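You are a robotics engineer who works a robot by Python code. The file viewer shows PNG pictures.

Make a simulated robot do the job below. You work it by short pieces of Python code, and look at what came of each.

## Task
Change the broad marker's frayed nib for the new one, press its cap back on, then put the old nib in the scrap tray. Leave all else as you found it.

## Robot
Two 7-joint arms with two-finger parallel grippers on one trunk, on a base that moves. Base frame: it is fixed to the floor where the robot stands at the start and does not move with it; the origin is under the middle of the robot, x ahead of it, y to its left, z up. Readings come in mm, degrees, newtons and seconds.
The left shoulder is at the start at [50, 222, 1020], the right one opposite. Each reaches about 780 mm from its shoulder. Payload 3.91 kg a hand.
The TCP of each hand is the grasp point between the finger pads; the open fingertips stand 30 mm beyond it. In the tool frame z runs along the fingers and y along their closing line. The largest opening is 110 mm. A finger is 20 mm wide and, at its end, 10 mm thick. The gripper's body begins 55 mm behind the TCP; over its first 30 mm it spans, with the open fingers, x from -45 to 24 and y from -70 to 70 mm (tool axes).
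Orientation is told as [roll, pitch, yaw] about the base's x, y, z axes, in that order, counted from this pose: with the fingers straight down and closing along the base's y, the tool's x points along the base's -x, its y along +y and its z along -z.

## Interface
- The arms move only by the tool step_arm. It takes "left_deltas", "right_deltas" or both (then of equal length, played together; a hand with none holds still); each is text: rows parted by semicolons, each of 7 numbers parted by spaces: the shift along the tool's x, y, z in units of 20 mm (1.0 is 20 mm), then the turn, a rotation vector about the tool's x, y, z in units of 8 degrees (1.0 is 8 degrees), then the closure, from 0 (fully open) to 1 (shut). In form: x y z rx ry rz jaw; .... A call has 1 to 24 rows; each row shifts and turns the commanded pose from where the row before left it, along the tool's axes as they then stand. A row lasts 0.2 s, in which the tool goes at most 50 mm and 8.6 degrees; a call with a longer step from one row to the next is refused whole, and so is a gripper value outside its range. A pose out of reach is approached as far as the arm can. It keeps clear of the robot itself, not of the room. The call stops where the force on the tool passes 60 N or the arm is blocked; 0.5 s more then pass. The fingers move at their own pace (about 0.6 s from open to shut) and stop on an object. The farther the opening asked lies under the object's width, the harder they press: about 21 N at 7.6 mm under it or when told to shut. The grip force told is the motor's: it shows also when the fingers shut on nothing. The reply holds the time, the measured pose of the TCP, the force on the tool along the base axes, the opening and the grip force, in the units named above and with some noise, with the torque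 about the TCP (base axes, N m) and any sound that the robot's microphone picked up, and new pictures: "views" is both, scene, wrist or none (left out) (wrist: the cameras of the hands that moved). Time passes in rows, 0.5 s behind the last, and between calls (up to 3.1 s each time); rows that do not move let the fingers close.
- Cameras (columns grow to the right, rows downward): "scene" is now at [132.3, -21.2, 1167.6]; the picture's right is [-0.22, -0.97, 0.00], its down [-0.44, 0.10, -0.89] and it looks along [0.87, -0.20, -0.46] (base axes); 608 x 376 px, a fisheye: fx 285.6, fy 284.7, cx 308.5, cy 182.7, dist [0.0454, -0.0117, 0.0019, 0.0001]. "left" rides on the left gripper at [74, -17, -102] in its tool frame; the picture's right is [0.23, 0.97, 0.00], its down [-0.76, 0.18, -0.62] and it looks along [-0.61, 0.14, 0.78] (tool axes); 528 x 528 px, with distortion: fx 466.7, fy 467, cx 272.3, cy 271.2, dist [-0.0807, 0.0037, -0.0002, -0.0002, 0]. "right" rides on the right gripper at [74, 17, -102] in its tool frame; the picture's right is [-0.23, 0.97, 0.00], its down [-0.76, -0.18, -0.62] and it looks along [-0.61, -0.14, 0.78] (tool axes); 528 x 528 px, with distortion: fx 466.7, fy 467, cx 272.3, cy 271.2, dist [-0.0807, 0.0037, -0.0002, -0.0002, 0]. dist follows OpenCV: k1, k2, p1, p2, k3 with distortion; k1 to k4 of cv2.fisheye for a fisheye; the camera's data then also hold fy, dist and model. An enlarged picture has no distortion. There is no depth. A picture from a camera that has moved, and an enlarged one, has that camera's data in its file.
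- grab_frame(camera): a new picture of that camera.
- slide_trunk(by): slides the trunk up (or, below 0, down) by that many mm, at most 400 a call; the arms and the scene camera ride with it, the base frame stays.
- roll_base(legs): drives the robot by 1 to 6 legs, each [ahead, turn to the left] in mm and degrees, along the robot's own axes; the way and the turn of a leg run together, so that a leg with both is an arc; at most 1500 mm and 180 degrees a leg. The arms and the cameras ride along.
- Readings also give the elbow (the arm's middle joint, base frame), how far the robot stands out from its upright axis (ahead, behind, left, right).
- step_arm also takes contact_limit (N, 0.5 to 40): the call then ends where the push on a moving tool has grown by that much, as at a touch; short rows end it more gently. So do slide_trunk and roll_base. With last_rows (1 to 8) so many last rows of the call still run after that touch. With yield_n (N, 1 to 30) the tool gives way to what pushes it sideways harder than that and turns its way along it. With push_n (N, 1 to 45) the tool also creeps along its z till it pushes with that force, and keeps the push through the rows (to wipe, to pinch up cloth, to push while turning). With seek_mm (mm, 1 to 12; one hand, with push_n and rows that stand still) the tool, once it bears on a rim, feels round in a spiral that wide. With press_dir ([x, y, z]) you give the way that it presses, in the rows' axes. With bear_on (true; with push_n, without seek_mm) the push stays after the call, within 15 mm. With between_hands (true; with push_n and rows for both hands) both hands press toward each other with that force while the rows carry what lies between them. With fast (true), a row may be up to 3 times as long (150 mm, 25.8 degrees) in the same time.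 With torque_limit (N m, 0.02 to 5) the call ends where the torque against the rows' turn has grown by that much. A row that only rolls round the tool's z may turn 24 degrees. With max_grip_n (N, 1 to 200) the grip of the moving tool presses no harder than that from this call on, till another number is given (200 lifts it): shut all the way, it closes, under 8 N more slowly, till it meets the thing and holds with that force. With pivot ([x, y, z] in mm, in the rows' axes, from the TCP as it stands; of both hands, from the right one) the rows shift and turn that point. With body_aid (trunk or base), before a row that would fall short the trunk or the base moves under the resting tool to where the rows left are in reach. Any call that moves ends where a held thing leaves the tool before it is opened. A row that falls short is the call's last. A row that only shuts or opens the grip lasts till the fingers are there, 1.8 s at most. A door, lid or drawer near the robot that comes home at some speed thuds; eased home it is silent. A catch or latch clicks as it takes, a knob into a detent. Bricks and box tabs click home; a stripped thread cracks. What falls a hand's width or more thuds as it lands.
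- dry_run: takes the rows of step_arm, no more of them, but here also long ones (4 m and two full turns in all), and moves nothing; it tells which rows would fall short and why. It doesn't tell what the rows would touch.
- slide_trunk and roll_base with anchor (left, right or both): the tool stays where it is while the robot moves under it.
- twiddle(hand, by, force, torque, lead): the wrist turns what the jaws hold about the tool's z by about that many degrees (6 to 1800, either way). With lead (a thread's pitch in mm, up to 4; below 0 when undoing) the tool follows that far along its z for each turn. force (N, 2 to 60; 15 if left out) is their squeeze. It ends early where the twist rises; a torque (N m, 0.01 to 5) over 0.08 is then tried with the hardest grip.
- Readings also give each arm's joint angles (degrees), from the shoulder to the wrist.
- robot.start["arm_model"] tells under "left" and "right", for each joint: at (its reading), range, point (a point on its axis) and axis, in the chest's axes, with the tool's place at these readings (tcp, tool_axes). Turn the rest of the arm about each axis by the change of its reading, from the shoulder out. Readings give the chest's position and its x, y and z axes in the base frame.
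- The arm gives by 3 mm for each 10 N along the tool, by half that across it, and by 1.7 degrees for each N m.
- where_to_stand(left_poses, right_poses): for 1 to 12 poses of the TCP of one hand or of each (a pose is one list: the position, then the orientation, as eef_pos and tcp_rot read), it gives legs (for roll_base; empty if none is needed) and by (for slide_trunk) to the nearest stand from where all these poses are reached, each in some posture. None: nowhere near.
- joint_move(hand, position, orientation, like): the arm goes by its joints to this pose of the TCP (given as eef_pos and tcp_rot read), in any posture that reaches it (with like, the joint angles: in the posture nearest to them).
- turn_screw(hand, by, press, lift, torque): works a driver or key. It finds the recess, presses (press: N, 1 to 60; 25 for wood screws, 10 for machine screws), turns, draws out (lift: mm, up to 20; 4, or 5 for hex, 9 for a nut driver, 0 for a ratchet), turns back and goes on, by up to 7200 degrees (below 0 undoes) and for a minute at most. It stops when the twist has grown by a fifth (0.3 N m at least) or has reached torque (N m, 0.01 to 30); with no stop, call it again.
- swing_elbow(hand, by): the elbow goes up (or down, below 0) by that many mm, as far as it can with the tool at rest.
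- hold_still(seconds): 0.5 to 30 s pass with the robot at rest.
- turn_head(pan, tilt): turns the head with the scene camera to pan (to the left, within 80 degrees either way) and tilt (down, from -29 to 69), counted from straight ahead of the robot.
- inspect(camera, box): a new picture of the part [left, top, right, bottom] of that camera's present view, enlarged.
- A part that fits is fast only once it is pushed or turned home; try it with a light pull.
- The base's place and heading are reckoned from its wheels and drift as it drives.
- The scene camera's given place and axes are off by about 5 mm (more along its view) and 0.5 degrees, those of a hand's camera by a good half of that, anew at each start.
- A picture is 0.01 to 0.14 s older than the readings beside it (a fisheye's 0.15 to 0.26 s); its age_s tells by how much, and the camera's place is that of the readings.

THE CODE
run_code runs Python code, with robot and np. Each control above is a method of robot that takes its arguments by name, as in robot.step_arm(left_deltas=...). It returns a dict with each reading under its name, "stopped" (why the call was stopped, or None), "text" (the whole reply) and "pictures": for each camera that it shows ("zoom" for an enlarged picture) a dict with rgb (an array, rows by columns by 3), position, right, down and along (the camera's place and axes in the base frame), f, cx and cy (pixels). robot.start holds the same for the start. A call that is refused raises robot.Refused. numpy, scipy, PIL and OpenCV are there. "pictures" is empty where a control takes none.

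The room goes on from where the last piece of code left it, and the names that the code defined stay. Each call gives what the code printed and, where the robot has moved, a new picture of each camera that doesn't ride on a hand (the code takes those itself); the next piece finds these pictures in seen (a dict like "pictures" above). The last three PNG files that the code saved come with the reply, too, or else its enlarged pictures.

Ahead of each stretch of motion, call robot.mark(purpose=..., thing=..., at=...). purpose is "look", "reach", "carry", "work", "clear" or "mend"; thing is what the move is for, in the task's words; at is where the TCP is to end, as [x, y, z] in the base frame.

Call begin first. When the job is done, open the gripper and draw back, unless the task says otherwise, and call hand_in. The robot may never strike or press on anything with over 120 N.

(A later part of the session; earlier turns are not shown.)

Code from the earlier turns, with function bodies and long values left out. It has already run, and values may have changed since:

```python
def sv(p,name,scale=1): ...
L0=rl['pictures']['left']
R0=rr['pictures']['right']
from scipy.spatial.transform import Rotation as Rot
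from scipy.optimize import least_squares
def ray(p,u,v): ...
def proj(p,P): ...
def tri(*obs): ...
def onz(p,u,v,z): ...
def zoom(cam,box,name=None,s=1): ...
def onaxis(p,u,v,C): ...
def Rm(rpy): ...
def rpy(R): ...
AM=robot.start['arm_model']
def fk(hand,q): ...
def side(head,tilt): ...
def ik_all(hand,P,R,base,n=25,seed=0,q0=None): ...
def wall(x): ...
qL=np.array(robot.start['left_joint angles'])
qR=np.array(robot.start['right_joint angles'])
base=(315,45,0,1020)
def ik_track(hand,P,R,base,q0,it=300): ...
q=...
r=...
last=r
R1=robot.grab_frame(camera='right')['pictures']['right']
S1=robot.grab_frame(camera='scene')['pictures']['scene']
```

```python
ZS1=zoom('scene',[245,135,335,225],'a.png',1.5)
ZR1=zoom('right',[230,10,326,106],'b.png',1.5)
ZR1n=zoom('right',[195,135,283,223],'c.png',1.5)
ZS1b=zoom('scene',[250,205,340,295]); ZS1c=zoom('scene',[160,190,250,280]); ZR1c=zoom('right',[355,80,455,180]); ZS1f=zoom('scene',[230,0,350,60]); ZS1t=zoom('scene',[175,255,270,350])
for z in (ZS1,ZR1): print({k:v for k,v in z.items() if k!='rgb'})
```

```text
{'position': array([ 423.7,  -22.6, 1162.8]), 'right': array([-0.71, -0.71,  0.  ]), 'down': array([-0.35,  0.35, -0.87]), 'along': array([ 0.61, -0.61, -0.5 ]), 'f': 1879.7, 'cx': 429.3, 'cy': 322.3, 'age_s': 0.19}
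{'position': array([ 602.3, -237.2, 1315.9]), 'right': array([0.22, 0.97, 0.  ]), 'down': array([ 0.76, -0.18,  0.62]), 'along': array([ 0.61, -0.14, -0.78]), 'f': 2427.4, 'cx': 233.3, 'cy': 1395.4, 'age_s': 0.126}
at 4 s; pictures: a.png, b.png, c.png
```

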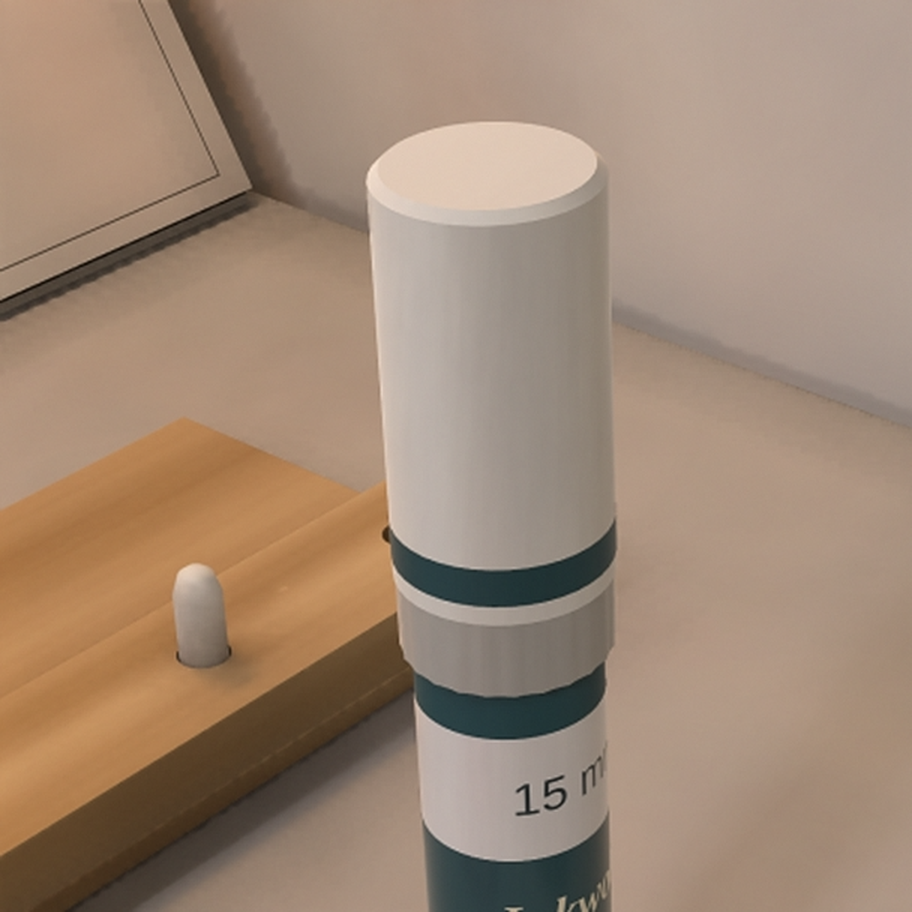

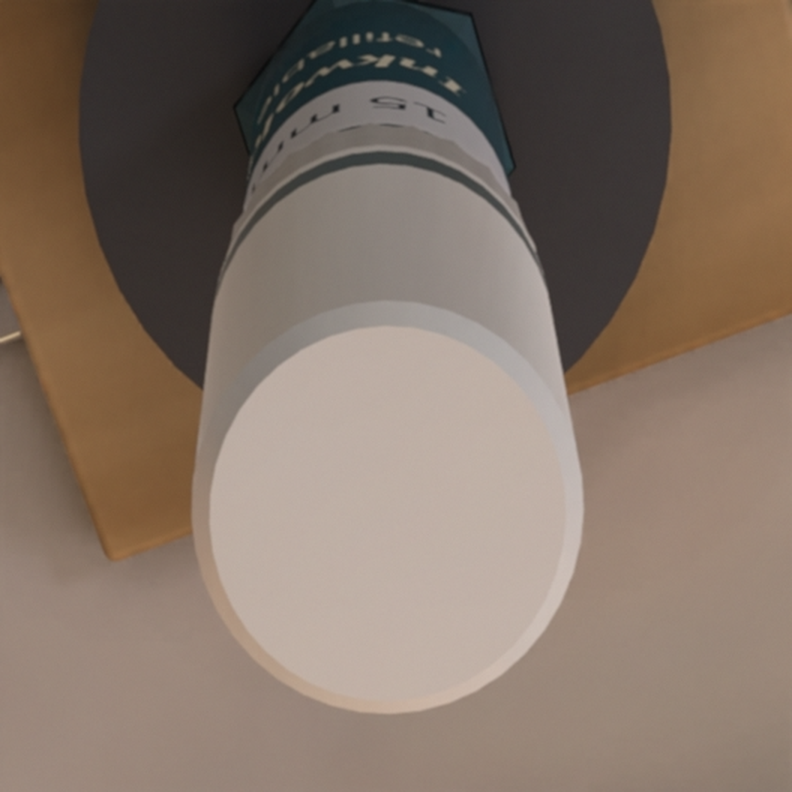

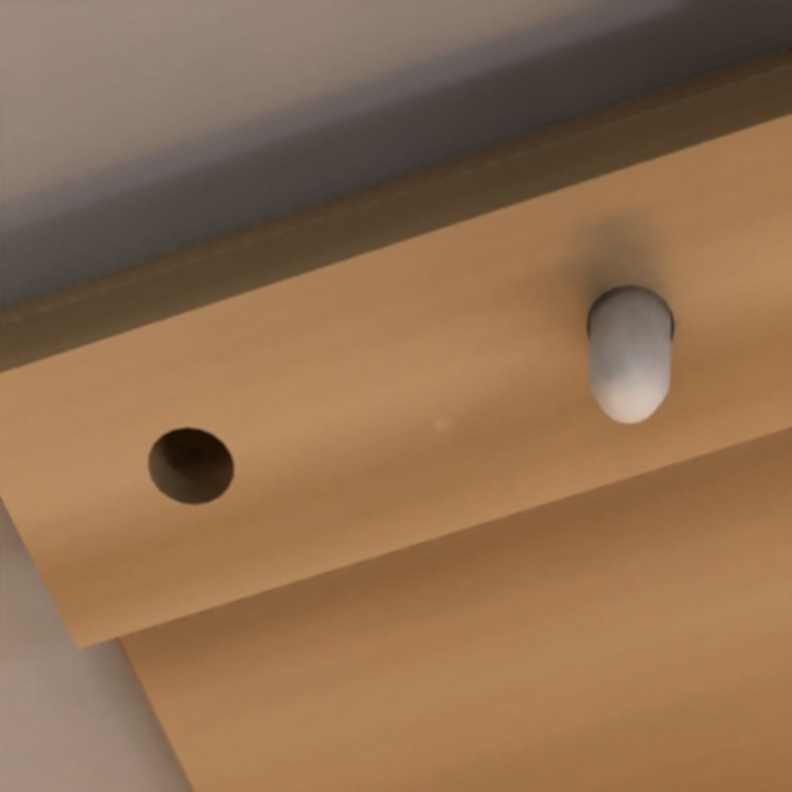

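```python
sv(ZS1b,'a.png',1.5); sv(ZS1c,'b.png',1.5); sv(ZR1c,'c.png',1.5)
```

```text
at 4 s; pictures: a.png, b.png, c.png
```

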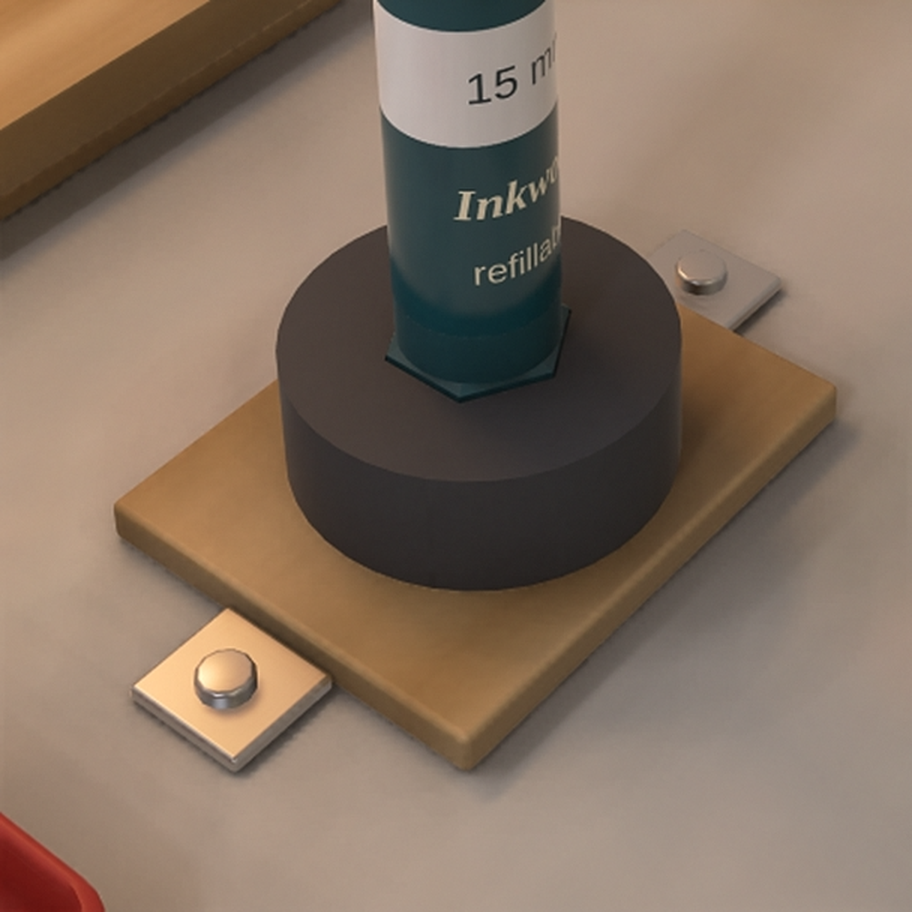

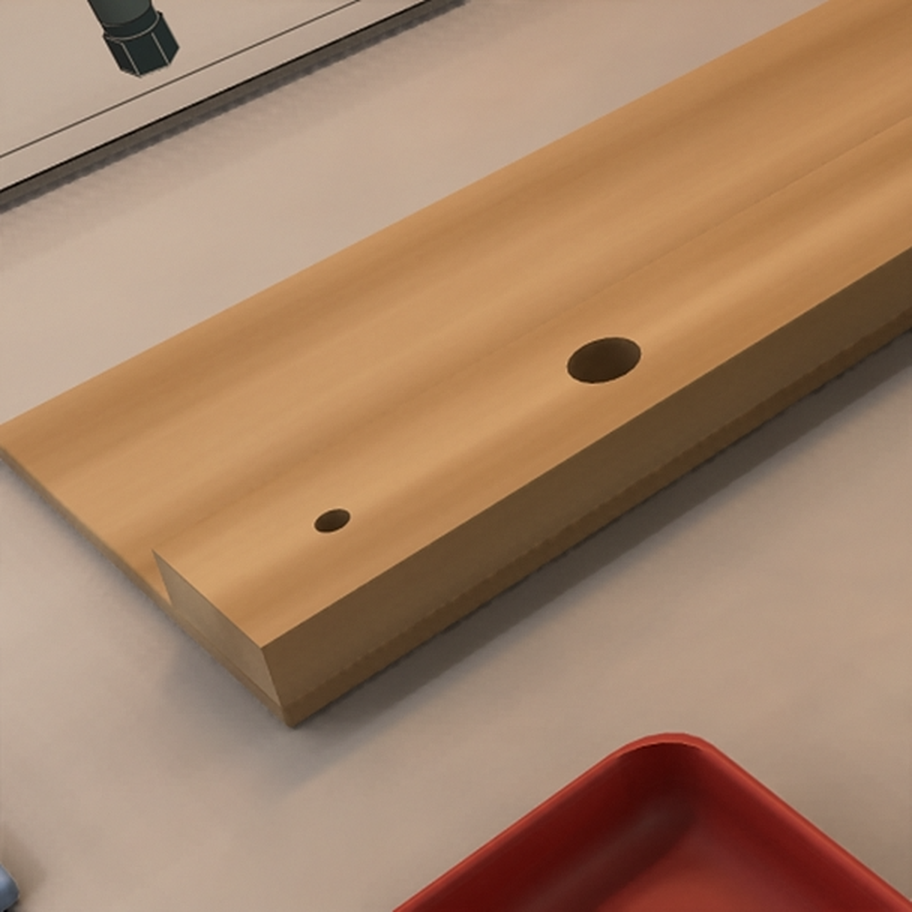

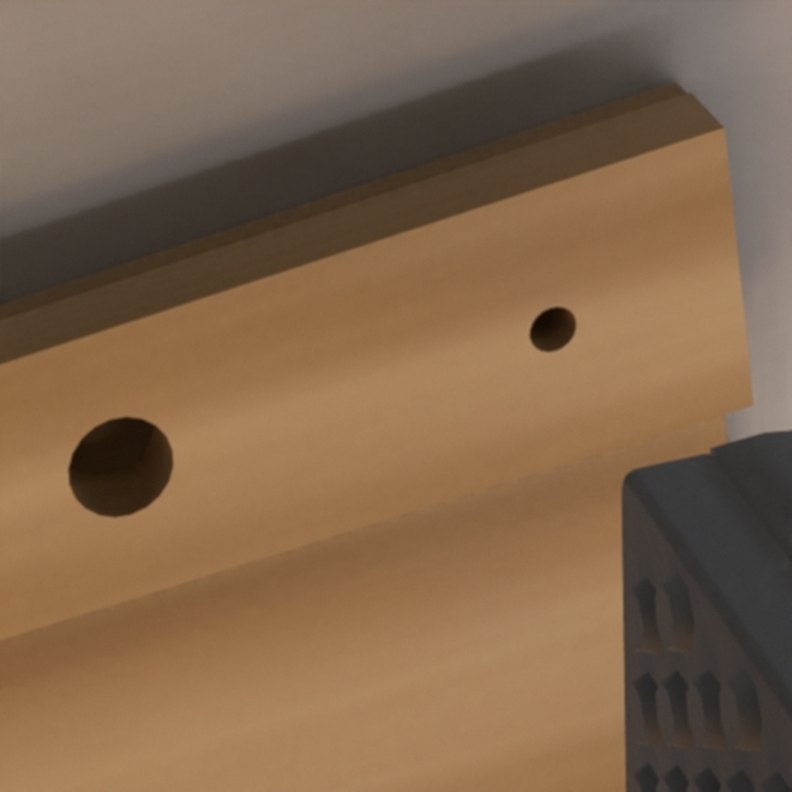

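```python
def h(p,u,v,s=1.5): return (p,(u+0.5)/s-0.5,(v+0.5)/s-0.5)
pairs=dict(captop=(h(ZS1,487.5,165.5),h(ZR1,388,514)),nibhole=(h(ZS1,204,653),h(ZR1n,631,325)),h1=(h(ZS1c,332,521),h(ZR1c,553,329)),h2=(h(ZS1c,604,360),h(ZR1c,121,467)),rackc=(h(ZS1c,261,648),h(ZR1c,723,127)),rackc2=(h(ZS1c,153,549),h(ZR1c,753,404)),hex=(h(ZS1b,461,403),h(ZR1,474,12)))
for n,o in pairs.items(): print(n,tri(*o))
ZR1f=zoom('right',[400,120,528,248],'a.png',1.5); ZR1g=zoom('right',[30,190,158,318],'b.png',1.5); sv(ZS1f,'c.png',1.5)
```

```text
captop (array([ 683.05, -252.38, 1011.54]), [0.0, 0.0])
nibhole (array([ 826.85, -297.37,  845.79]), [1.13, 1.13])
h1 (array([ 810.34, -119.35,  841.99]), [0.09, 0.09])
h2 (array([ 815.95, -178.99,  843.26]), [0.27, 0.27])
rackc (array([788.23, -96.68, 841.3 ]), [0.24, 0.24])
rackc2 (array([827.52, -92.48, 841.39]), [0.07, 0.07])
hex (array([ 673.88, -240.3 ,  855.01]), [1.42, 1.42])
at 4 s; pictures: a.png, b.png, c.png
```

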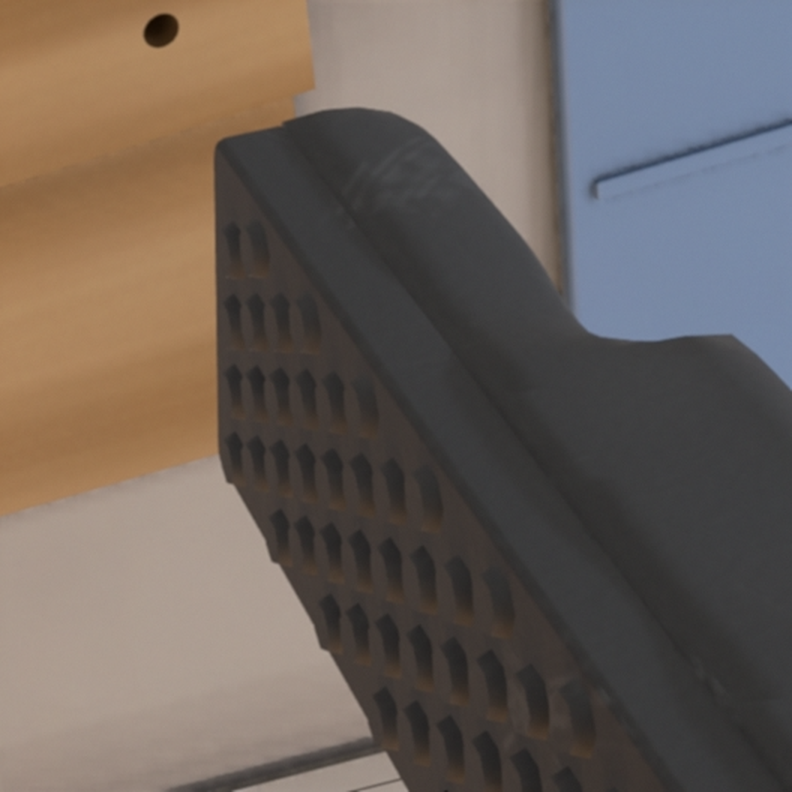

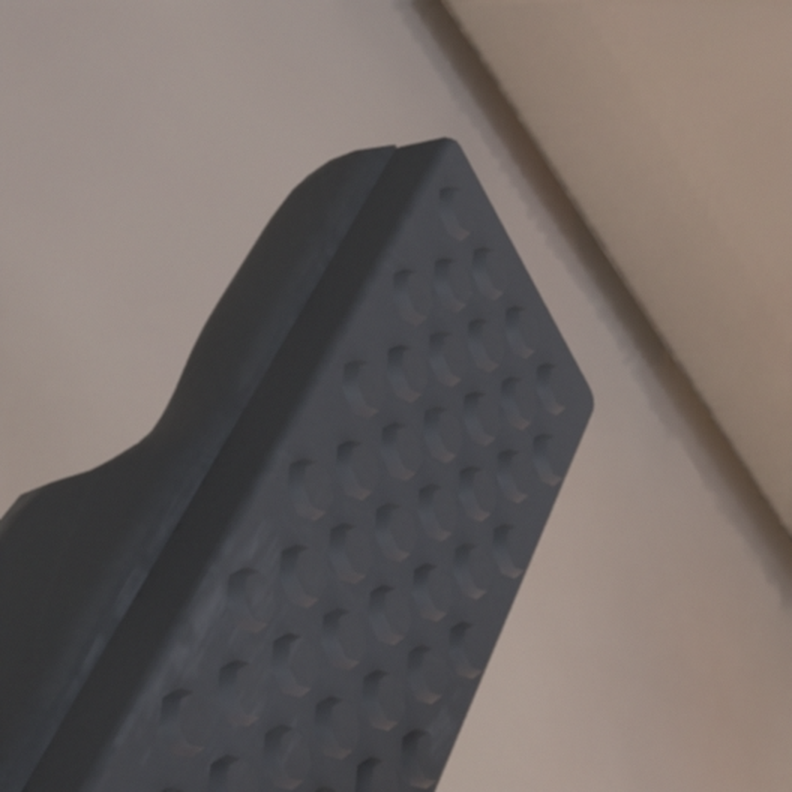

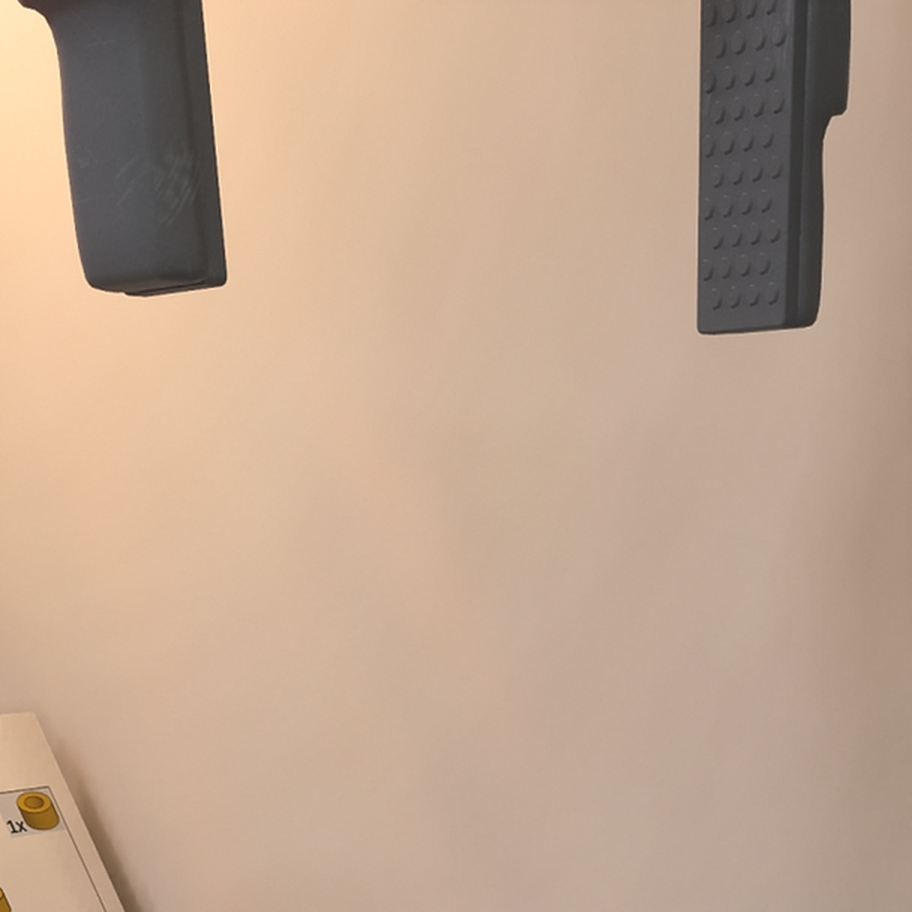

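```python
def pose(r,hand): return np.array(r[hand+'_eef_pos'],float),Rm(r[hand+'_tcp_rot'])
P1,Rt1=pose(last,'right')
def camR(p): return np.array([p['right'],p['down'],p['along']]).T
print('cam in tool',Rt1.T@(ZR1['position']-P1)); np.set_printoptions(precision=4); print((Rt1.T@camR(ZR1)).T); np.set_printoptions(precision=2)
tipsR=[((10,55.1,30),h(ZR1f,215,142)),((-10,55.1,30),h(ZR1f,219,467)),((10,-55.1,30),h(ZR1g,454,136)),((-10,-55.1,30),h(ZR1g,597,402))]
tipsS=[((10,55.1,30),h(ZS1f,228,286)),((10,-55.1,30),h(ZS1f,785,327)),((-10,-55.1,30),h(ZS1f,697,333))]
for X,(p,u,v) in tipsR+tipsS:
    W=P1+Rt1@np.array(X); d=np.dot(W-p['position'],p['along']); print(X,(np.array([u,v])-proj(p,W))*d/p['f'])
def corr(p,c):
    q=dict(p); Rc=camR(p); q['position']=np.array(p['position'])+Rc@c[:3]; Rn=Rc@Rot.from_rotvec(np.radians(c[3:6])).as_matrix()
    q['right'],q['down'],q['along']=Rn.T; return q
names=list(pairs)
def resid(x):
    cs,cr=x[:6],x[6:12]; X=dict(zip(names,x[12:].reshape(-1,3))); out=[cs[:3]/np.array([4,4,6]),cs[3:]/0.4,cr[:3]/np.array([2.5,2.5,3.5]),cr[3:]/0.25]
    for n,(a,b) in pairs.items():
        out.append((proj(corr(a[0],cs),X[n])-a[1:])/1.2); out.append((proj(corr(b[0],cr),X[n])-b[1:])/1.2)
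    for T,(p,u,v) in tipsR: out.append((proj(corr(p,cr),P1+Rt1@np.array(T))-[u,v])/3)
    for T,(p,u,v) in tipsS: out.append((proj(corr(p,cs),P1+Rt1@np.array(T))-[u,v])/2)
    zs=np.array([X[n][2] for n in ('nibhole','h1','h2','rackc','rackc2')]); out.append((zs-zs.mean())/0.2)
    return np.concatenate(out)
x0=np.r_[np.zeros(12),np.concatenate([tri(*pairs[n])[0] for n in names])]
s=least_squares(resid,x0); cs,cr=s.x[:6],s.x[6:12]; print(cs,cr,s.cost); print(dict(zip(names,s.x[12:].reshape(-1,3)))); print(s.fun)
```

```text
cam in tool [  74.01   16.69 -104.6 ]
[[-0.2287  0.9735 -0.0008]
 [-0.7613 -0.1794 -0.6232]
 [-0.6068 -0.1419  0.7821]]
(10, 55.1, 30) [-2.75  2.34]
(-10, 55.1, 30) [-2.8   1.72]
(10, -55.1, 30) [-1.48  1.94]
(-10, -55.1, 30) [-1.92  1.11]
(10, 55.1, 30) [-2.25 -7.19]
(10, -55.1, 30) [ 0.48 -8.14]
(-10, -55.1, 30) [ 0.5  -8.24]
[ 2.    1.87  8.02 -0.07 -0.55  0.33] [ 2.38 -1.2  -1.71  0.12 -0.04 -0.12] 7.691900211115257
{'captop': array([ 681.64, -250.03, 1009.32]), 'nibhole': array([ 825.18, -294.22,  845.93]), 'h1': array([ 805.87, -118.03,  845.95]), 'h2': array([ 812.34, -176.72,  845.95]), 'rackc': array([783.58, -95.86, 845.95]), 'rackc2': array([822.46, -91.63, 845.94]), 'hex': array([ 672.05, -237.17,  857.38])}
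[ 0.5   0.47  1.34 -0.18 -1.37  0.84  0.95 -0.48 -0.49  0.49 -0.16 -0.47  0.59  0.07  0.31  0.18 -0.3  -0.23 -0.13 -0.15  0.2   0.18  0.1   0.13
  0.1   0.11  0.04  0.07  0.44  0.18  0.29  0.21 -0.4  -0.23 -0.26 -0.22 -0.64 -0.06 -0.37 -0.22 -0.31 -1.02 -0.14  0.8  -0.34 -1.15  0.84  1.44
  0.06 -0.26  0.21 -0.11 -0.49  0.43 -0.06  0.05  0.03  0.02 -0.04]
at 4 s; pictures: none, as the robot has not moved
```

```python
from scipy.interpolate import CubicSpline, PchipInterpolator
from scipy.spatial.transform import Slerp
def jaw(w): return float(np.clip(1-w/110.,0,1))
def rows_from(P0,Rr0,seq):
    out=[];P=np.array(P0,float);R=Rr0
    for Pn,Rn,j in seq:
        d=R.T@(np.array(Pn)-P)/20; w=np.degrees(Rot.from_matrix(R.T@Rn).as_rotvec())/8
        out.append(' '.join('%.4f'%v for v in [*d,*w,j])); P=np.array(Pn,float);R=Rn
    return '; '.join(out)
def path(P0,Rr0,pts,R1_,j0,j1,n,rot=(0,1),jw=(0,1)):
    W=np.array([P0]+[np.array(p,float) for p in pts]); s=np.r_[0,np.cumsum(np.linalg.norm(np.diff(W,axis=0),axis=1)+1e-6)]; s/=s[-1]
    f=PchipInterpolator(s,W); sl=Slerp([0,1],Rot.from_matrix([Rr0,R1_])); seq=[]
    v=np.sin(np.pi*(np.arange(n)+0.5)/n)**0.7; u=np.cumsum(v)/v.sum()
    for a in u:
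        b=np.clip((a-rot[0])/(rot[1]-rot[0]),0,1); c=np.clip((a-jw[0])/(jw[1]-jw[0]),0,1)
        seq.append((f(min(a,1)),sl(b).as_matrix(),j0+(j1-j0)*c))
    return seq
def show(r,hands=('right',)):
    print('t',r['t'],'stopped',r['stopped'])
    for hd in hands: print(hd,*[f"{k}={r[hd+'_'+k]}" for k in ('eef_pos','tcp_rot','force','wrist_torque','width','finger_force','joint angles','elbow')])
    print('out',r['stands out'],'chest',r['chest position'])
    for k in r:
        if k not in robot.start: print('  *',k,r[k])
def step(hand,seq,P0=None,Rr0=None,**kw):
    global last
    a,b=pose(last,hand)
    r=robot.step_arm(**{hand+'_deltas':rows_from(a if P0 is None else P0,b if Rr0 is None else Rr0,seq)},**kw); last=r; show(r,(hand,)); return r
def zat(cam,P,half,name=None,s=1.5):
    g=robot.grab_frame(camera=cam)['pictures'][cam]; c={'scene':cs,'right':cr}.get(cam,np.zeros(6))
    u,v=proj(corr(g,c),P); H,W=g['rgb'].shape[:2]; u=np.clip(u,half,W-half); v=np.clip(v,half,H-half)
    return zoom(cam,[u-half,v-half,u+half,v+half],name,s)
RD=Rm([0,0,0])
robot.mark(purpose='reach',thing="broad marker's cap",at=[681.6,-250,1002])
P,R=pose(last,'right')
r=step('right',path(P,R,[[681.6,-250,1052]],RD,0,jaw(56),7))
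r2=r
ZR2=zat('right',[681.6,-250,1015],150,'a.png'); ZS2=zat('scene',[681.6,-250,1010],48,'b.png'); ZR2n=zat('right',[825,-294,852],50,'c.png'); ZR2c=zat('right',[812,-177,846],50)
```

```text
t 6.3 stopped None
right eef_pos=[683.8, -250.1, 1053.3] tcp_rot=[0.1, -0.3, 0.2] force=[-0.3, -0.1, -0.7] wrist_torque=[0.0, -0.02, 0.0] width=55.8 finger_force=0.0 joint angles=[-13.9, 131.4, 34.3, 103.9, -47.6, 92.7, -147.1] elbow=[431.1, -392.6, 1215.3]
out [508.0, 293.0, 293.0, 513.0] chest [318.2, 43.8, 1018.4]
  * right joints allow a turn about the tool's z of [330.0, -30.0]
at 6 s; pictures: scene, a.png, b.png, c.png
```

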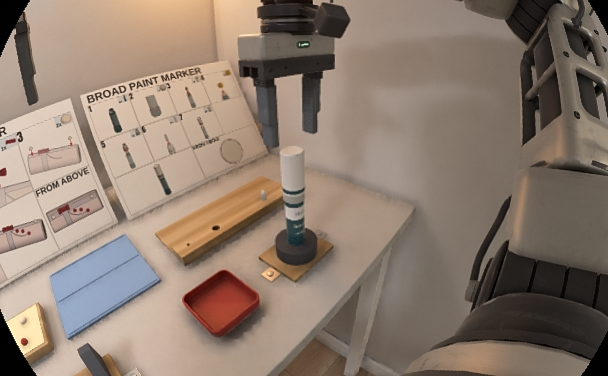

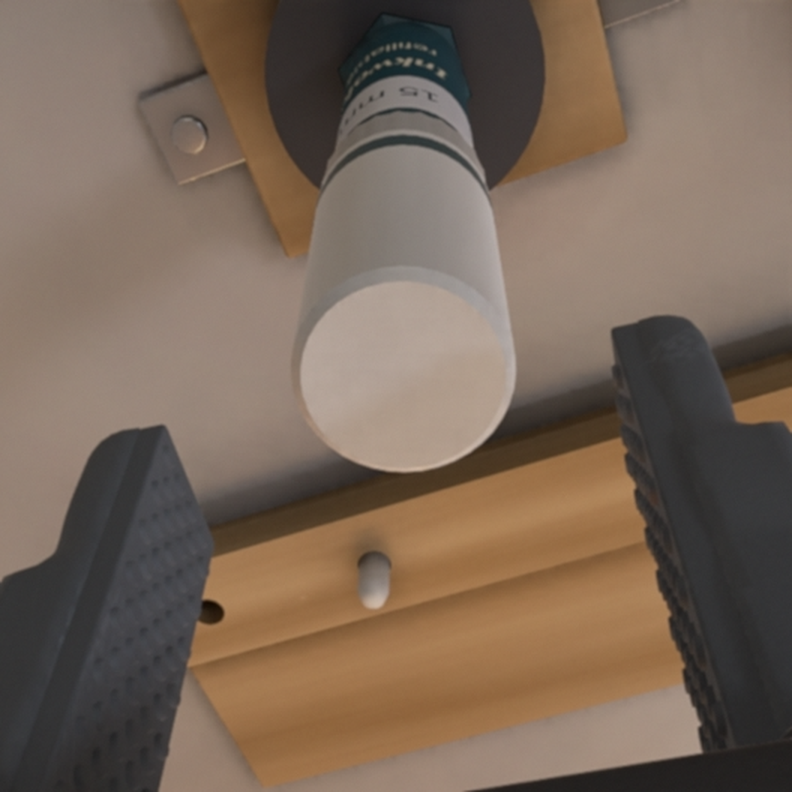

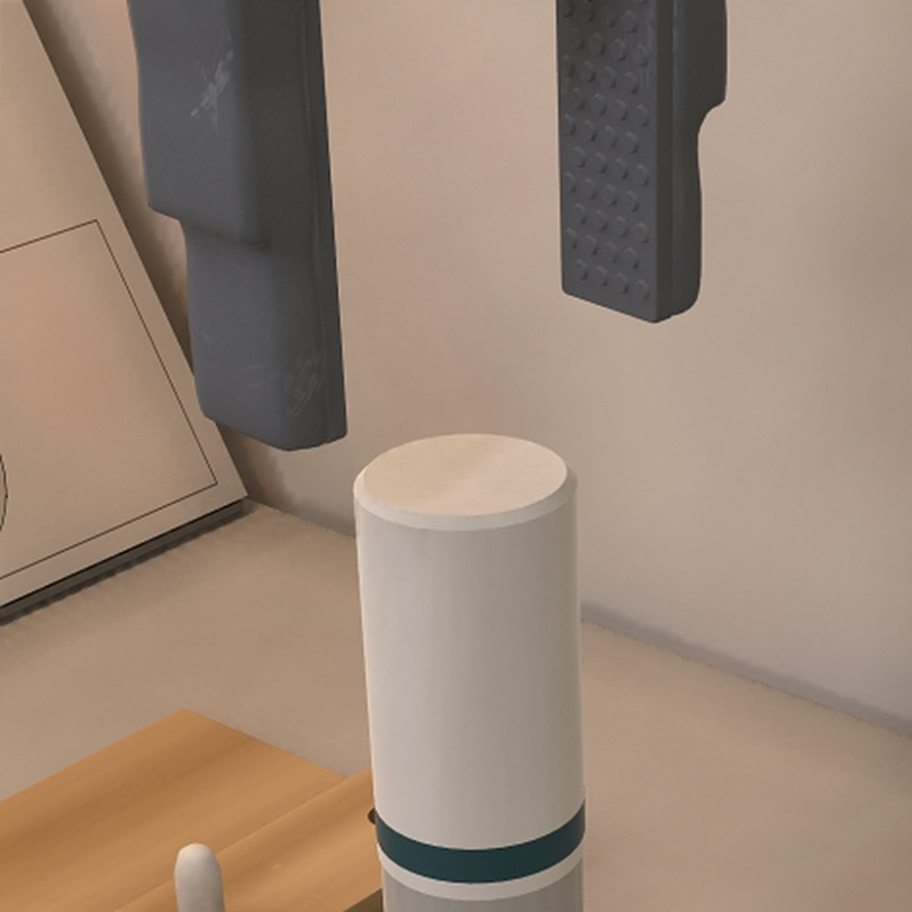

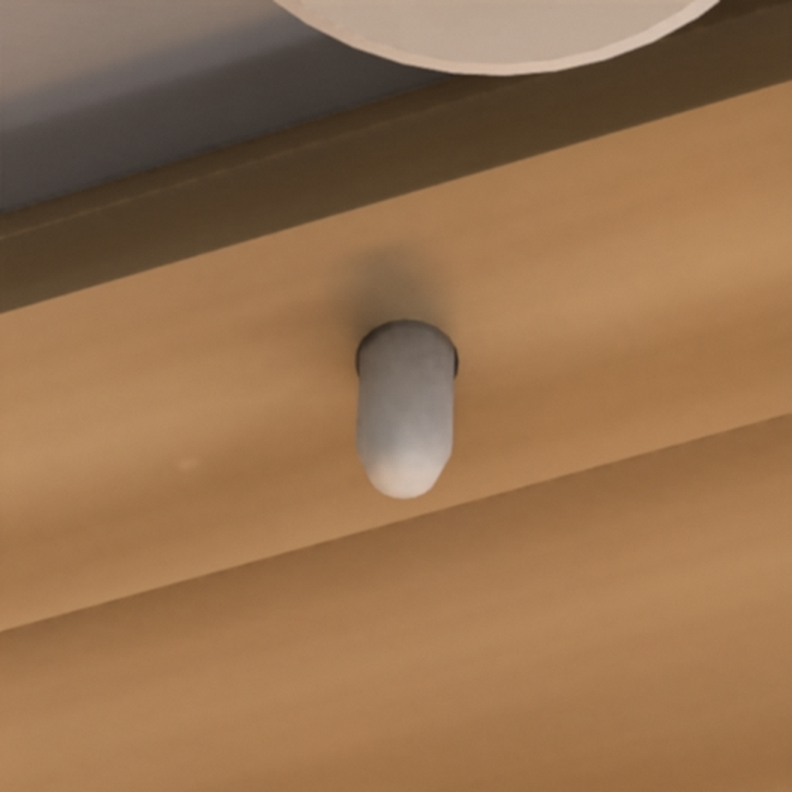

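```python
P2,Rt2=pose(r2,'right'); print('cam in tool',Rt2.T@(ZR2['position']-P2)); np.set_printoptions(precision=4); print((Rt2.T@camR(ZR2)).T); np.set_printoptions(precision=2)
MR={'right':Rot.from_matrix([Rt1.T@camR(ZR1),Rt2.T@camR(ZR2),pose(robot.start,'right')[1].T@camR(R0)]).mean().as_matrix(),'left':Rot.from_matrix(pose(robot.start,'left')[1].T@camR(L0)).as_matrix()}
MP={'right':np.array([74,17,-102.]),'left':np.array([74,-17,-102.])}
ST={1:('right',P1,Rt1),2:('right',P2,Rt2)}   # stations
OBS=[] # (cam station or 'S', point name or (station, toolpoint), (p,u,v), sigma)
for n,(a,b) in pairs.items(): OBS+= [('S',n,a,1.2),(1,n,b,1.2)]
for T,o in tipsR: OBS.append((1,(1,T),o,3))
for T,o in tipsS: OBS.append(('S',(1,T),o,2))
OBS+=[(2,'captop',h(ZR2,404,376),1.2),(2,'hex',h(ZR2,453,27),1.2),(2,'nibhole',h(ZR2n,407.5,361),1.5),
 (2,(2,(10,27.9,30)),h(ZR2,611,329),1.5),(2,(2,(10,-27.9,30)),h(ZR2,164,424),1.5),(2,(2,(-10,-27.9,30)),h(ZR2,214,543),2),
 ('S',(2,(10,27.9,30)),h(ZS2,347,436),2),('S',(2,(10,-27.9,30)),h(ZS2,655,323),2),('S',(2,(-10,-27.9,30)),h(ZS2,562,293),2),
 ('S','platefl',h(ZS1b,114,505),2.5),(2,'platefl',h(ZR2,627,142),2),('S','rackfr',h(ZS1,183,418),1.5),(2,'rackfr',h(ZR2,263,788),1.5)]
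def setcam(p,pos,Rc):
    q=dict(p);q['position']=pos;q['right'],q['down'],q['along']=Rc.T;return q
def BA(verbose=True):
    global cs,cr,cl,PT,SP
    sts=list(ST); nm=sorted({o[1] for o in OBS if isinstance(o[1],str)})
    def unpack(x):
        c={'S':x[:6],'right':x[6:12],'left':x[12:18]}; e=x[18:18+6*len(sts)].reshape(-1,6)
        sp={k:(ST[k][1]+e[i,:3],Rot.from_rotvec(np.radians(e[i,3:])).as_matrix()@ST[k][2]) for i,k in enumerate(sts)}
        return c,e,sp,dict(zip(nm,x[18+6*len(sts):].reshape(-1,3)))
    def res(x):
        c,e,sp,X=unpack(x); out=[]
        for cam,pt,(p,u,v),sg in OBS:
            if cam=='S': q=corr(p,c['S'])
            else:
                hd=ST[cam][0];P,R=sp[cam]; q=corr(setcam(p,P+R@MP[hd],R@MR[hd]),c[hd])
            W=X[pt] if isinstance(pt,str) else sp[pt[0]][0]+sp[pt[0]][1]@np.array(pt[1])
            out.append((proj(q,W)-[u,v])/sg)
        out+=[c['S'][:3]/np.array([4,4,7]),c['S'][3:]/0.5]
        for k in('right','left'): out+=[c[k][:3]/np.array([2.5,2.5,3.5]),c[k][3:]/0.3]
        out+=[(e[:,:3]/1.2).ravel(),(e[:,3:]/0.12).ravel()]
        zs=np.array([X[n][2] for n in ('nibhole','h1','h2','rackc','rackc2')]); out.append((zs-zs.mean())/0.2)
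        return np.concatenate(out)
    x0=np.r_[np.zeros(18+6*len(sts)),np.concatenate([tri(*[o[2] for o in OBS if o[1]==n])[0] for n in nm])]
    s=least_squares(res,x0); c,e,SP,PT=unpack(s.x); cs,cr,cl=c['S'],c['right'],c['left']
    if verbose: print('cost',s.cost,c); print(dict(zip(sts,e))); print(PT); print(np.abs(s.fun[:2*len(OBS)]).reshape(-1,2).max(1))
BA()
print('cap in tool',SP[2][1].T@(PT['captop']-SP[2][0]), PT['captop']-SP[2][0])
```

```text
cam in tool [  74.4    17.04 -103.86]
[[-0.2283  0.9736  0.0026]
 [-0.7624 -0.1771 -0.6224]
 [-0.6055 -0.144   0.7826]]
cost 21.4939817589192 {'S': array([ 2.2 ,  3.64,  8.7 ,  0.04, -0.73,  0.44]), 'right': array([ 1.66,  0.22, -3.44,  0.06,  0.16, -0.12]), 'left': array([-0.,  0., -0., -0.,  0.,  0.])}
{1: array([ 0.33,  0.22, -1.05,  0.02, -0.06, -0.03]), 2: array([-0.23, -0.04,  1.46, -0.03,  0.11, -0.  ])}
{'captop': array([ 682.49, -249.48, 1008.1 ]), 'h1': array([ 806.9 , -117.03,  845.36]), 'h2': array([ 813.42, -175.71,  845.36]), 'hex': array([ 673.3 , -236.34,  856.24]), 'nibhole': array([ 826.37, -293.14,  845.35]), 'platefl': array([ 716.59, -197.1 ,  831.42]), 'rackc': array([784.57, -94.91, 845.34]), 'rackc2': array([823.5 , -90.61, 845.35]), 'rackfr': array([ 934.28, -366.07,  829.03])}
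[0.21 0.35 0.22 0.21 0.24 0.14 0.16 0.09 0.44 0.34 0.36 0.25 1.03 0.27 0.65 1.2  1.13 1.59 0.37 0.38 0.5  0.41 0.67 0.17 2.18 1.93 1.77 1.9  0.83
 1.12 0.11 0.11 0.09 0.12]
cap in tool [ 1.23  0.6  46.66] [ -1.08   0.66 -46.66]
at 6 s; pictures: none, as the robot has not moved
```

```python
P,R=pose(last,'right')
r=step('right',path(P,R,[P+[-1.3,0.66,-52]],RD,jaw(56),jaw(42),4))
r3=r
ZR3=zat('right',[682,-249.5,995],130,'a.png'); ZS3=zat('scene',[682,-249.5,975],48,'b.png')
```

```text
t 7.7 stopped None
right eef_pos=[680.6, -248.2, 1000.0] tcp_rot=[-0.2, 0.1, -0.3] force=[0.3, 0.7, -0.8] wrist_torque=[0.0, 0.0, 0.04] width=41.2 finger_force=0.1 joint angles=[-16.2, 128.5, 31.2, 111.3, -52.3, 85.8, -143.6] elbow=[440.0, -405.5, 1198.8]
out [508.0, 293.0, 293.0, 524.0] chest [318.2, 43.8, 1018.4]
  * right joints allow a turn about the tool's z of [330.0, -30.0]
at 8 s; pictures: scene, a.png, b.png
```

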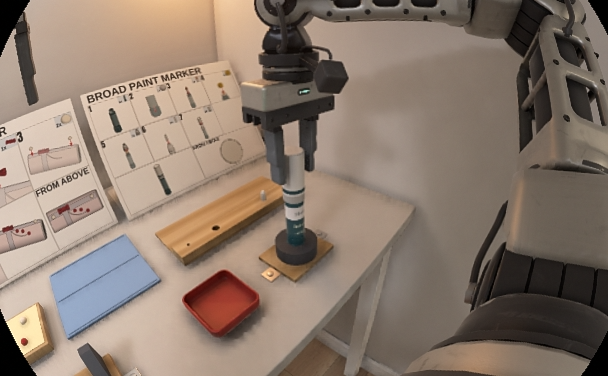

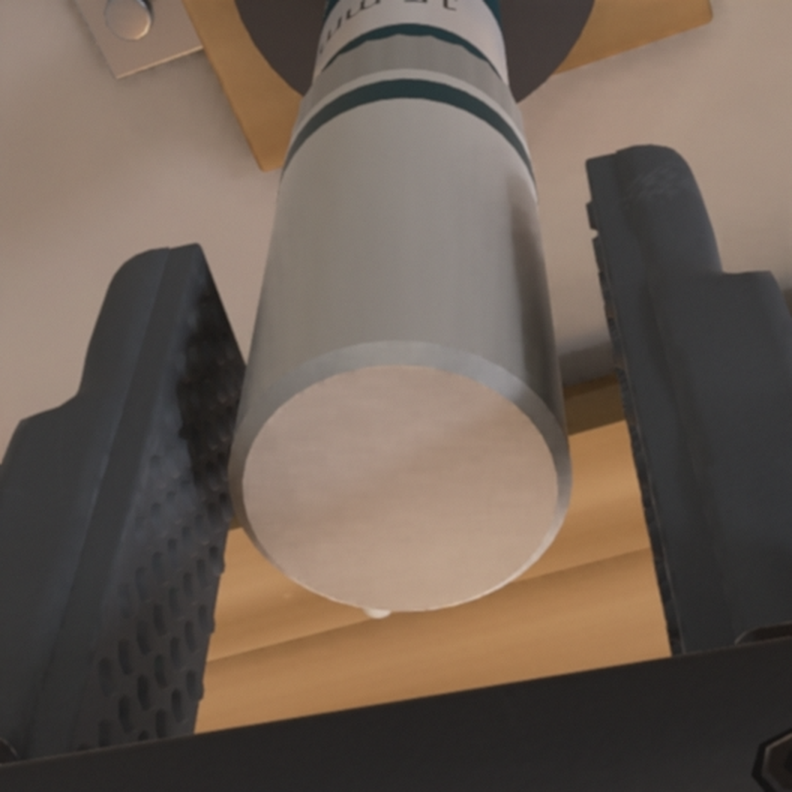

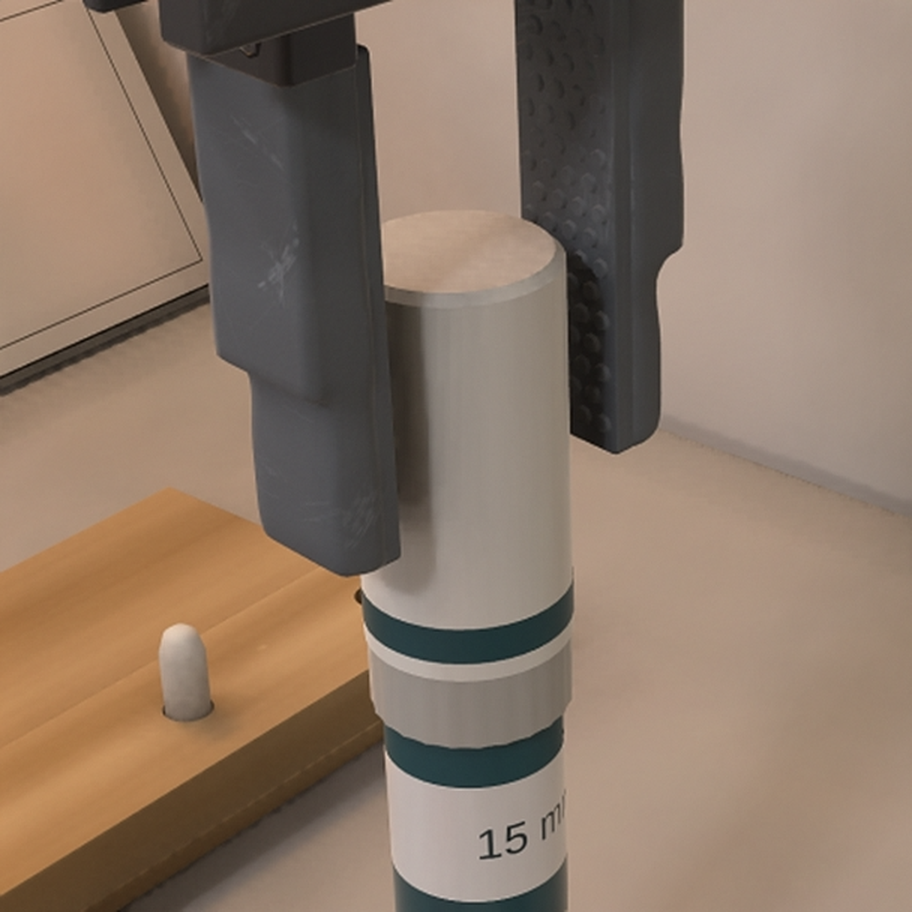

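```python
def toolcam(p,hand='right'):
    return corr(setcam(p,MP[hand],MR[hand]),cr if hand=='right' else cl)
def circ(pts):
    pts=np.array(pts); A=np.c_[2*pts[:,:2],np.ones(len(pts))]; s=np.linalg.lstsq(A,(pts[:,:2]**2).sum(1),rcond=None)[0]
    return s[:2],np.sqrt(s[2]+s[0]**2+s[1]**2)
def ell(cx,cy,a,b): t=np.linspace(0,2*np.pi,24,endpoint=False); return np.c_[cx+a*np.cos(t),cy+b*np.sin(t)]
def circ_on(p,uv,z): return circ([onz(*h(p,u,v),z) for u,v in uv])
print(circ_on(toolcam(ZR2),ell(404,374,103,94.5),46.66))
print(circ_on(toolcam(ZR1),ell(388,514,178,189),202))
for z in (-5,-6.5,-8): print(z,circ_on(toolcam(ZR3),ell(401,487.5,157,122.5),z))
ST[3]=('right',*pose(r3,'right'))
OBS+=[(3,(3,(10,20.6,30)),h(ZR3,586,159),1.5),(3,(3,(10,-20.6,30)),h(ZR3,200,242),1.5),('S',(3,(10,20.6,30)),h(ZS3,400,559),2),('S',(3,(10,-20.6,30)),h(ZS3,614,454),2),(3,'platefl',h(ZR3,713,20),2)]
# true centre of the circle (perspective-corrected)
c,_=circ_on(toolcam(ZR2),ell(404,374,103,94.5),46.66); uv=proj(toolcam(ZR2),[*c,46.66]); OBS=[o for o in OBS if not(o[0]==2 and o[1]=='captop')]+[(2,'captop',(ZR2,*uv),1.2)]
c,_=circ_on(toolcam(ZR3),ell(401,487.5,157,122.5),-6.5); uv=proj(toolcam(ZR3),[*c,-6.5]); OBS+=[(3,'captop',(ZR3,*uv),1.2)]
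BA(); print('cap in tool',SP[3][1].T@(PT['captop']-SP[3][0]))
```

```text
(array([0.73, 0.59]), np.float64(14.383540660637744))
(array([-5.92,  3.55]), np.float64(14.320862930239015))
-5 (array([-2.13, -1.05]), np.float64(14.329110589395732))
-6.5 (array([-0.96, -0.75]), np.float64(14.113801636449125))
-8 (array([ 0.21, -0.45]), np.float64(13.898492683502527))
cost 29.77862993359772 {'S': array([ 2.98,  4.2 ,  7.34, -0.05, -0.81,  0.41]), 'right': array([ 1.32,  0.17, -3.25,  0.08,  0.26, -0.11]), 'left': array([ 0., -0., -0.,  0., -0., -0.])}
{1: array([ 0.14,  0.15, -1.26,  0.04, -0.02, -0.03]), 2: array([-0.79,  0.24,  0.71, -0.04,  0.1 , -0.  ]), 3: array([ 0.84, -0.21,  0.98,  0.  , -0.02, -0.01])}
{'captop': array([ 682.33, -249.34, 1007.23]), 'h1': array([ 807.09, -116.09,  843.45]), 'h2': array([ 813.62, -174.99,  843.45]), 'hex': array([ 673.01, -236.  ,  854.52]), 'nibhole': array([ 826.59, -292.78,  843.45]), 'platefl': array([ 716.39, -196.53,  829.62]), 'rackc': array([784.68, -93.89, 843.43]), 'rackc2': array([823.75, -89.53, 843.43]), 'rackfr': array([ 934.98, -365.85,  826.92])}
[0.48 0.51 0.33 0.3  0.3  0.19 0.17 0.11 0.49 0.39 0.21 0.13 1.62 0.57 0.8  1.46 1.03 1.96 0.24 0.62 0.63 0.76 0.14 1.74 2.07 1.85 1.98 0.8  1.09
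 0.28 0.11 0.1  0.13 1.94 1.29 1.32 1.34 0.13 0.35 0.55]
cap in tool [-0.89 -0.96 -6.25]
at 8 s; pictures: none, as the robot has not moved
```

```python
CMD={'right':(np.array([680.5,-248.6,1000.0]),Rm([-0.15,0.15,-0.25])),'left':pose(last,'left')}
def go(hand,seq,**kw):
    r=step(hand,seq,*CMD[hand],**kw)
    CMD[hand]=(np.array(seq[-1][0],float),seq[-1][1]) if r['stopped'] is None else pose(r,hand)
    return r
Pc=CMD['right'][0]+[1.2,-0.9,0]
r=go('right',[(Pc,RD,jaw(36)),(Pc,RD,1),(Pc,RD,1)])
r4=r
ZR4=zat('right',[682,-249.5,995],130,'a.png'); ZS4=zat('scene',[682,-249.5,935],75,'b.png')
```

```text
t 8.6 stopped None
right eef_pos=[681.9, -249.4, 1001.1] tcp_rot=[-0.1, 0.1, -0.3] force=[-0.2, -0.4, 0.5] wrist_torque=[0.03, 0.01, -0.04] width=31.2 finger_force=21.0 joint angles=[-16.2, 128.4, 31.2, 111.1, -52.3, 85.8, -143.8] elbow=[440.0, -405.5, 1198.8]
out [508.0, 293.0, 293.0, 524.0] chest [318.2, 43.9, 1018.4]
  * left_mean force [0.29, -0.09, -0.01]
  * right_mean force [-0.33, 0.29, 0.14]
  * right joints allow a turn about the tool's z of [330.0, -30.0]
at 9 s; pictures: scene, a.png, b.png
```

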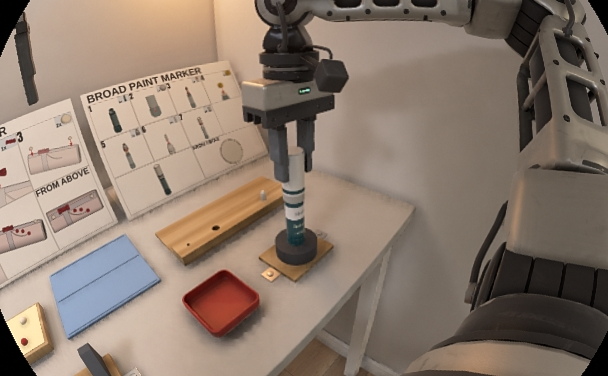

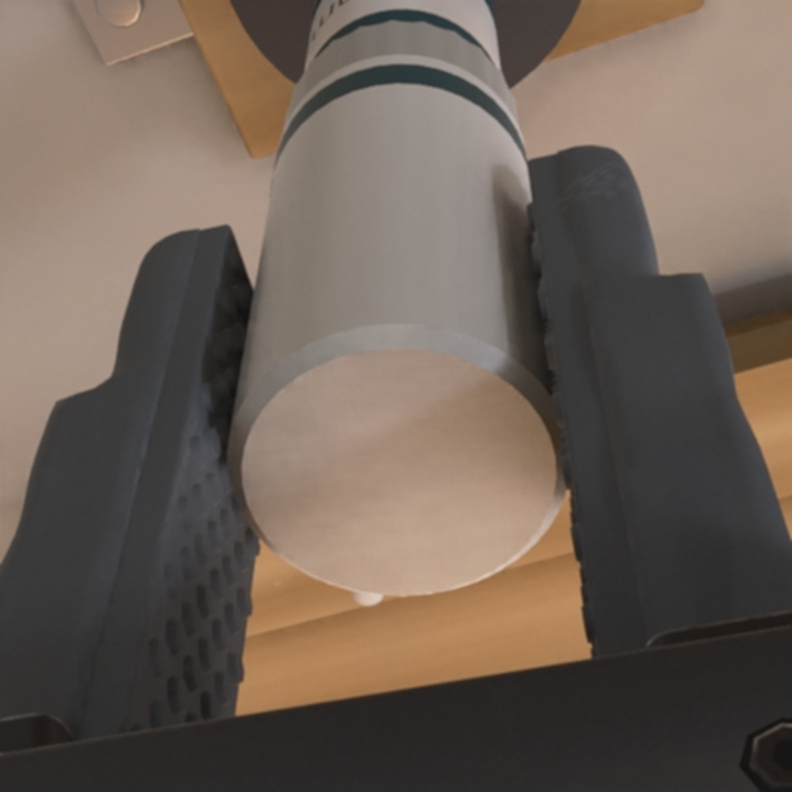

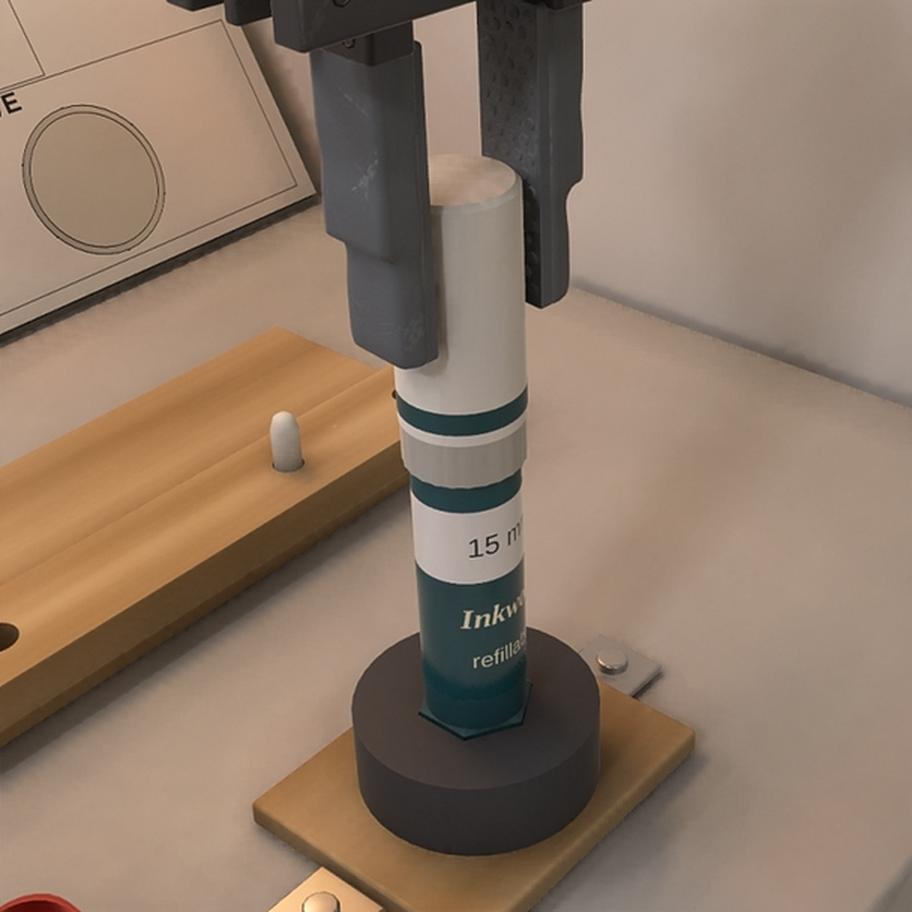

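```python
ZS4ref=zoom('scene',[265,170,325,230])
robot.mark(purpose='work',thing="broad marker's cap",at=[float(v) for v in Pc+[0,0,70]])
r=go('right',[(Pc+[0,0,d],RD,1) for d in (1.5,3.5,6)])
print(r['text'])
ZS5=zat('scene',[682,-249.5,935],75,'b.png')
```

```text
t 9.7 stopped None
right eef_pos=[680.2, -250.0, 1007.0] tcp_rot=[0.0, 0.1, -0.3] force=[0.4, 0.2, -0.4] wrist_torque=[0.1, 0.04, -0.01] width=31.2 finger_force=20.7 joint angles=[-15.8, 128.6, 31.5, 110.5, -51.7, 86.7, -144.1] elbow=[437.9, -404.7, 1202.8]
out [508.0, 293.0, 293.0, 523.0] chest [318.2, 43.8, 1018.4]
  * right joints allow a turn about the tool's z of [330.0, -30.0]
t: 9.7
left_eef_pos: [777.6, 84.8, 1159.1]
left_tcp_rot: [0.1, 0.0, 0.1]
left_force: [-0.2, 0.6, -0.7]
left_wrist_torque: [0.0, 0.03, -0.02]
left_width: 110.1
left_finger_force: 0.1
left_joint angles: [131.8, 2.8, -97.6, 44.8, -55.2, 115.1, -132.9]
left_elbow: [593.4, 261.5, 1214.0]
right_eef_pos: [680.2, -250.0, 1007.0]
right_tcp_rot: [0.0, 0.1, -0.3]
right_force: [0.4, 0.2, -0.4]
right_wrist_torque: [0.1, 0.04, -0.01]
right_width: 31.2
right_finger_force: 20.7
right_joint angles: [-15.8, 128.6, 31.5, 110.5, -51.7, 86.7, -144.1]
right_elbow: [437.9, -404.7, 1202.8]
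right joints allow a turn about the tool's z of: [330.0, -30.0]
trunk travel left (down, up): [-262.0, 221.0]
robot x, y, heading: [318.8, 46.1, 0.1]
stands out: [508.0, 293.0, 293.0, 523.0]
chest position: [318.2, 43.8, 1018.4]
chest axes: [[1.0, 0.0018, 0.0], [-0.0018, 1.0, 0.0], [0.0, 0.0, 1.0]]
head pan, tilt: [-45.1, 30.1]
at 10 s; pictures: scene, b.png
```

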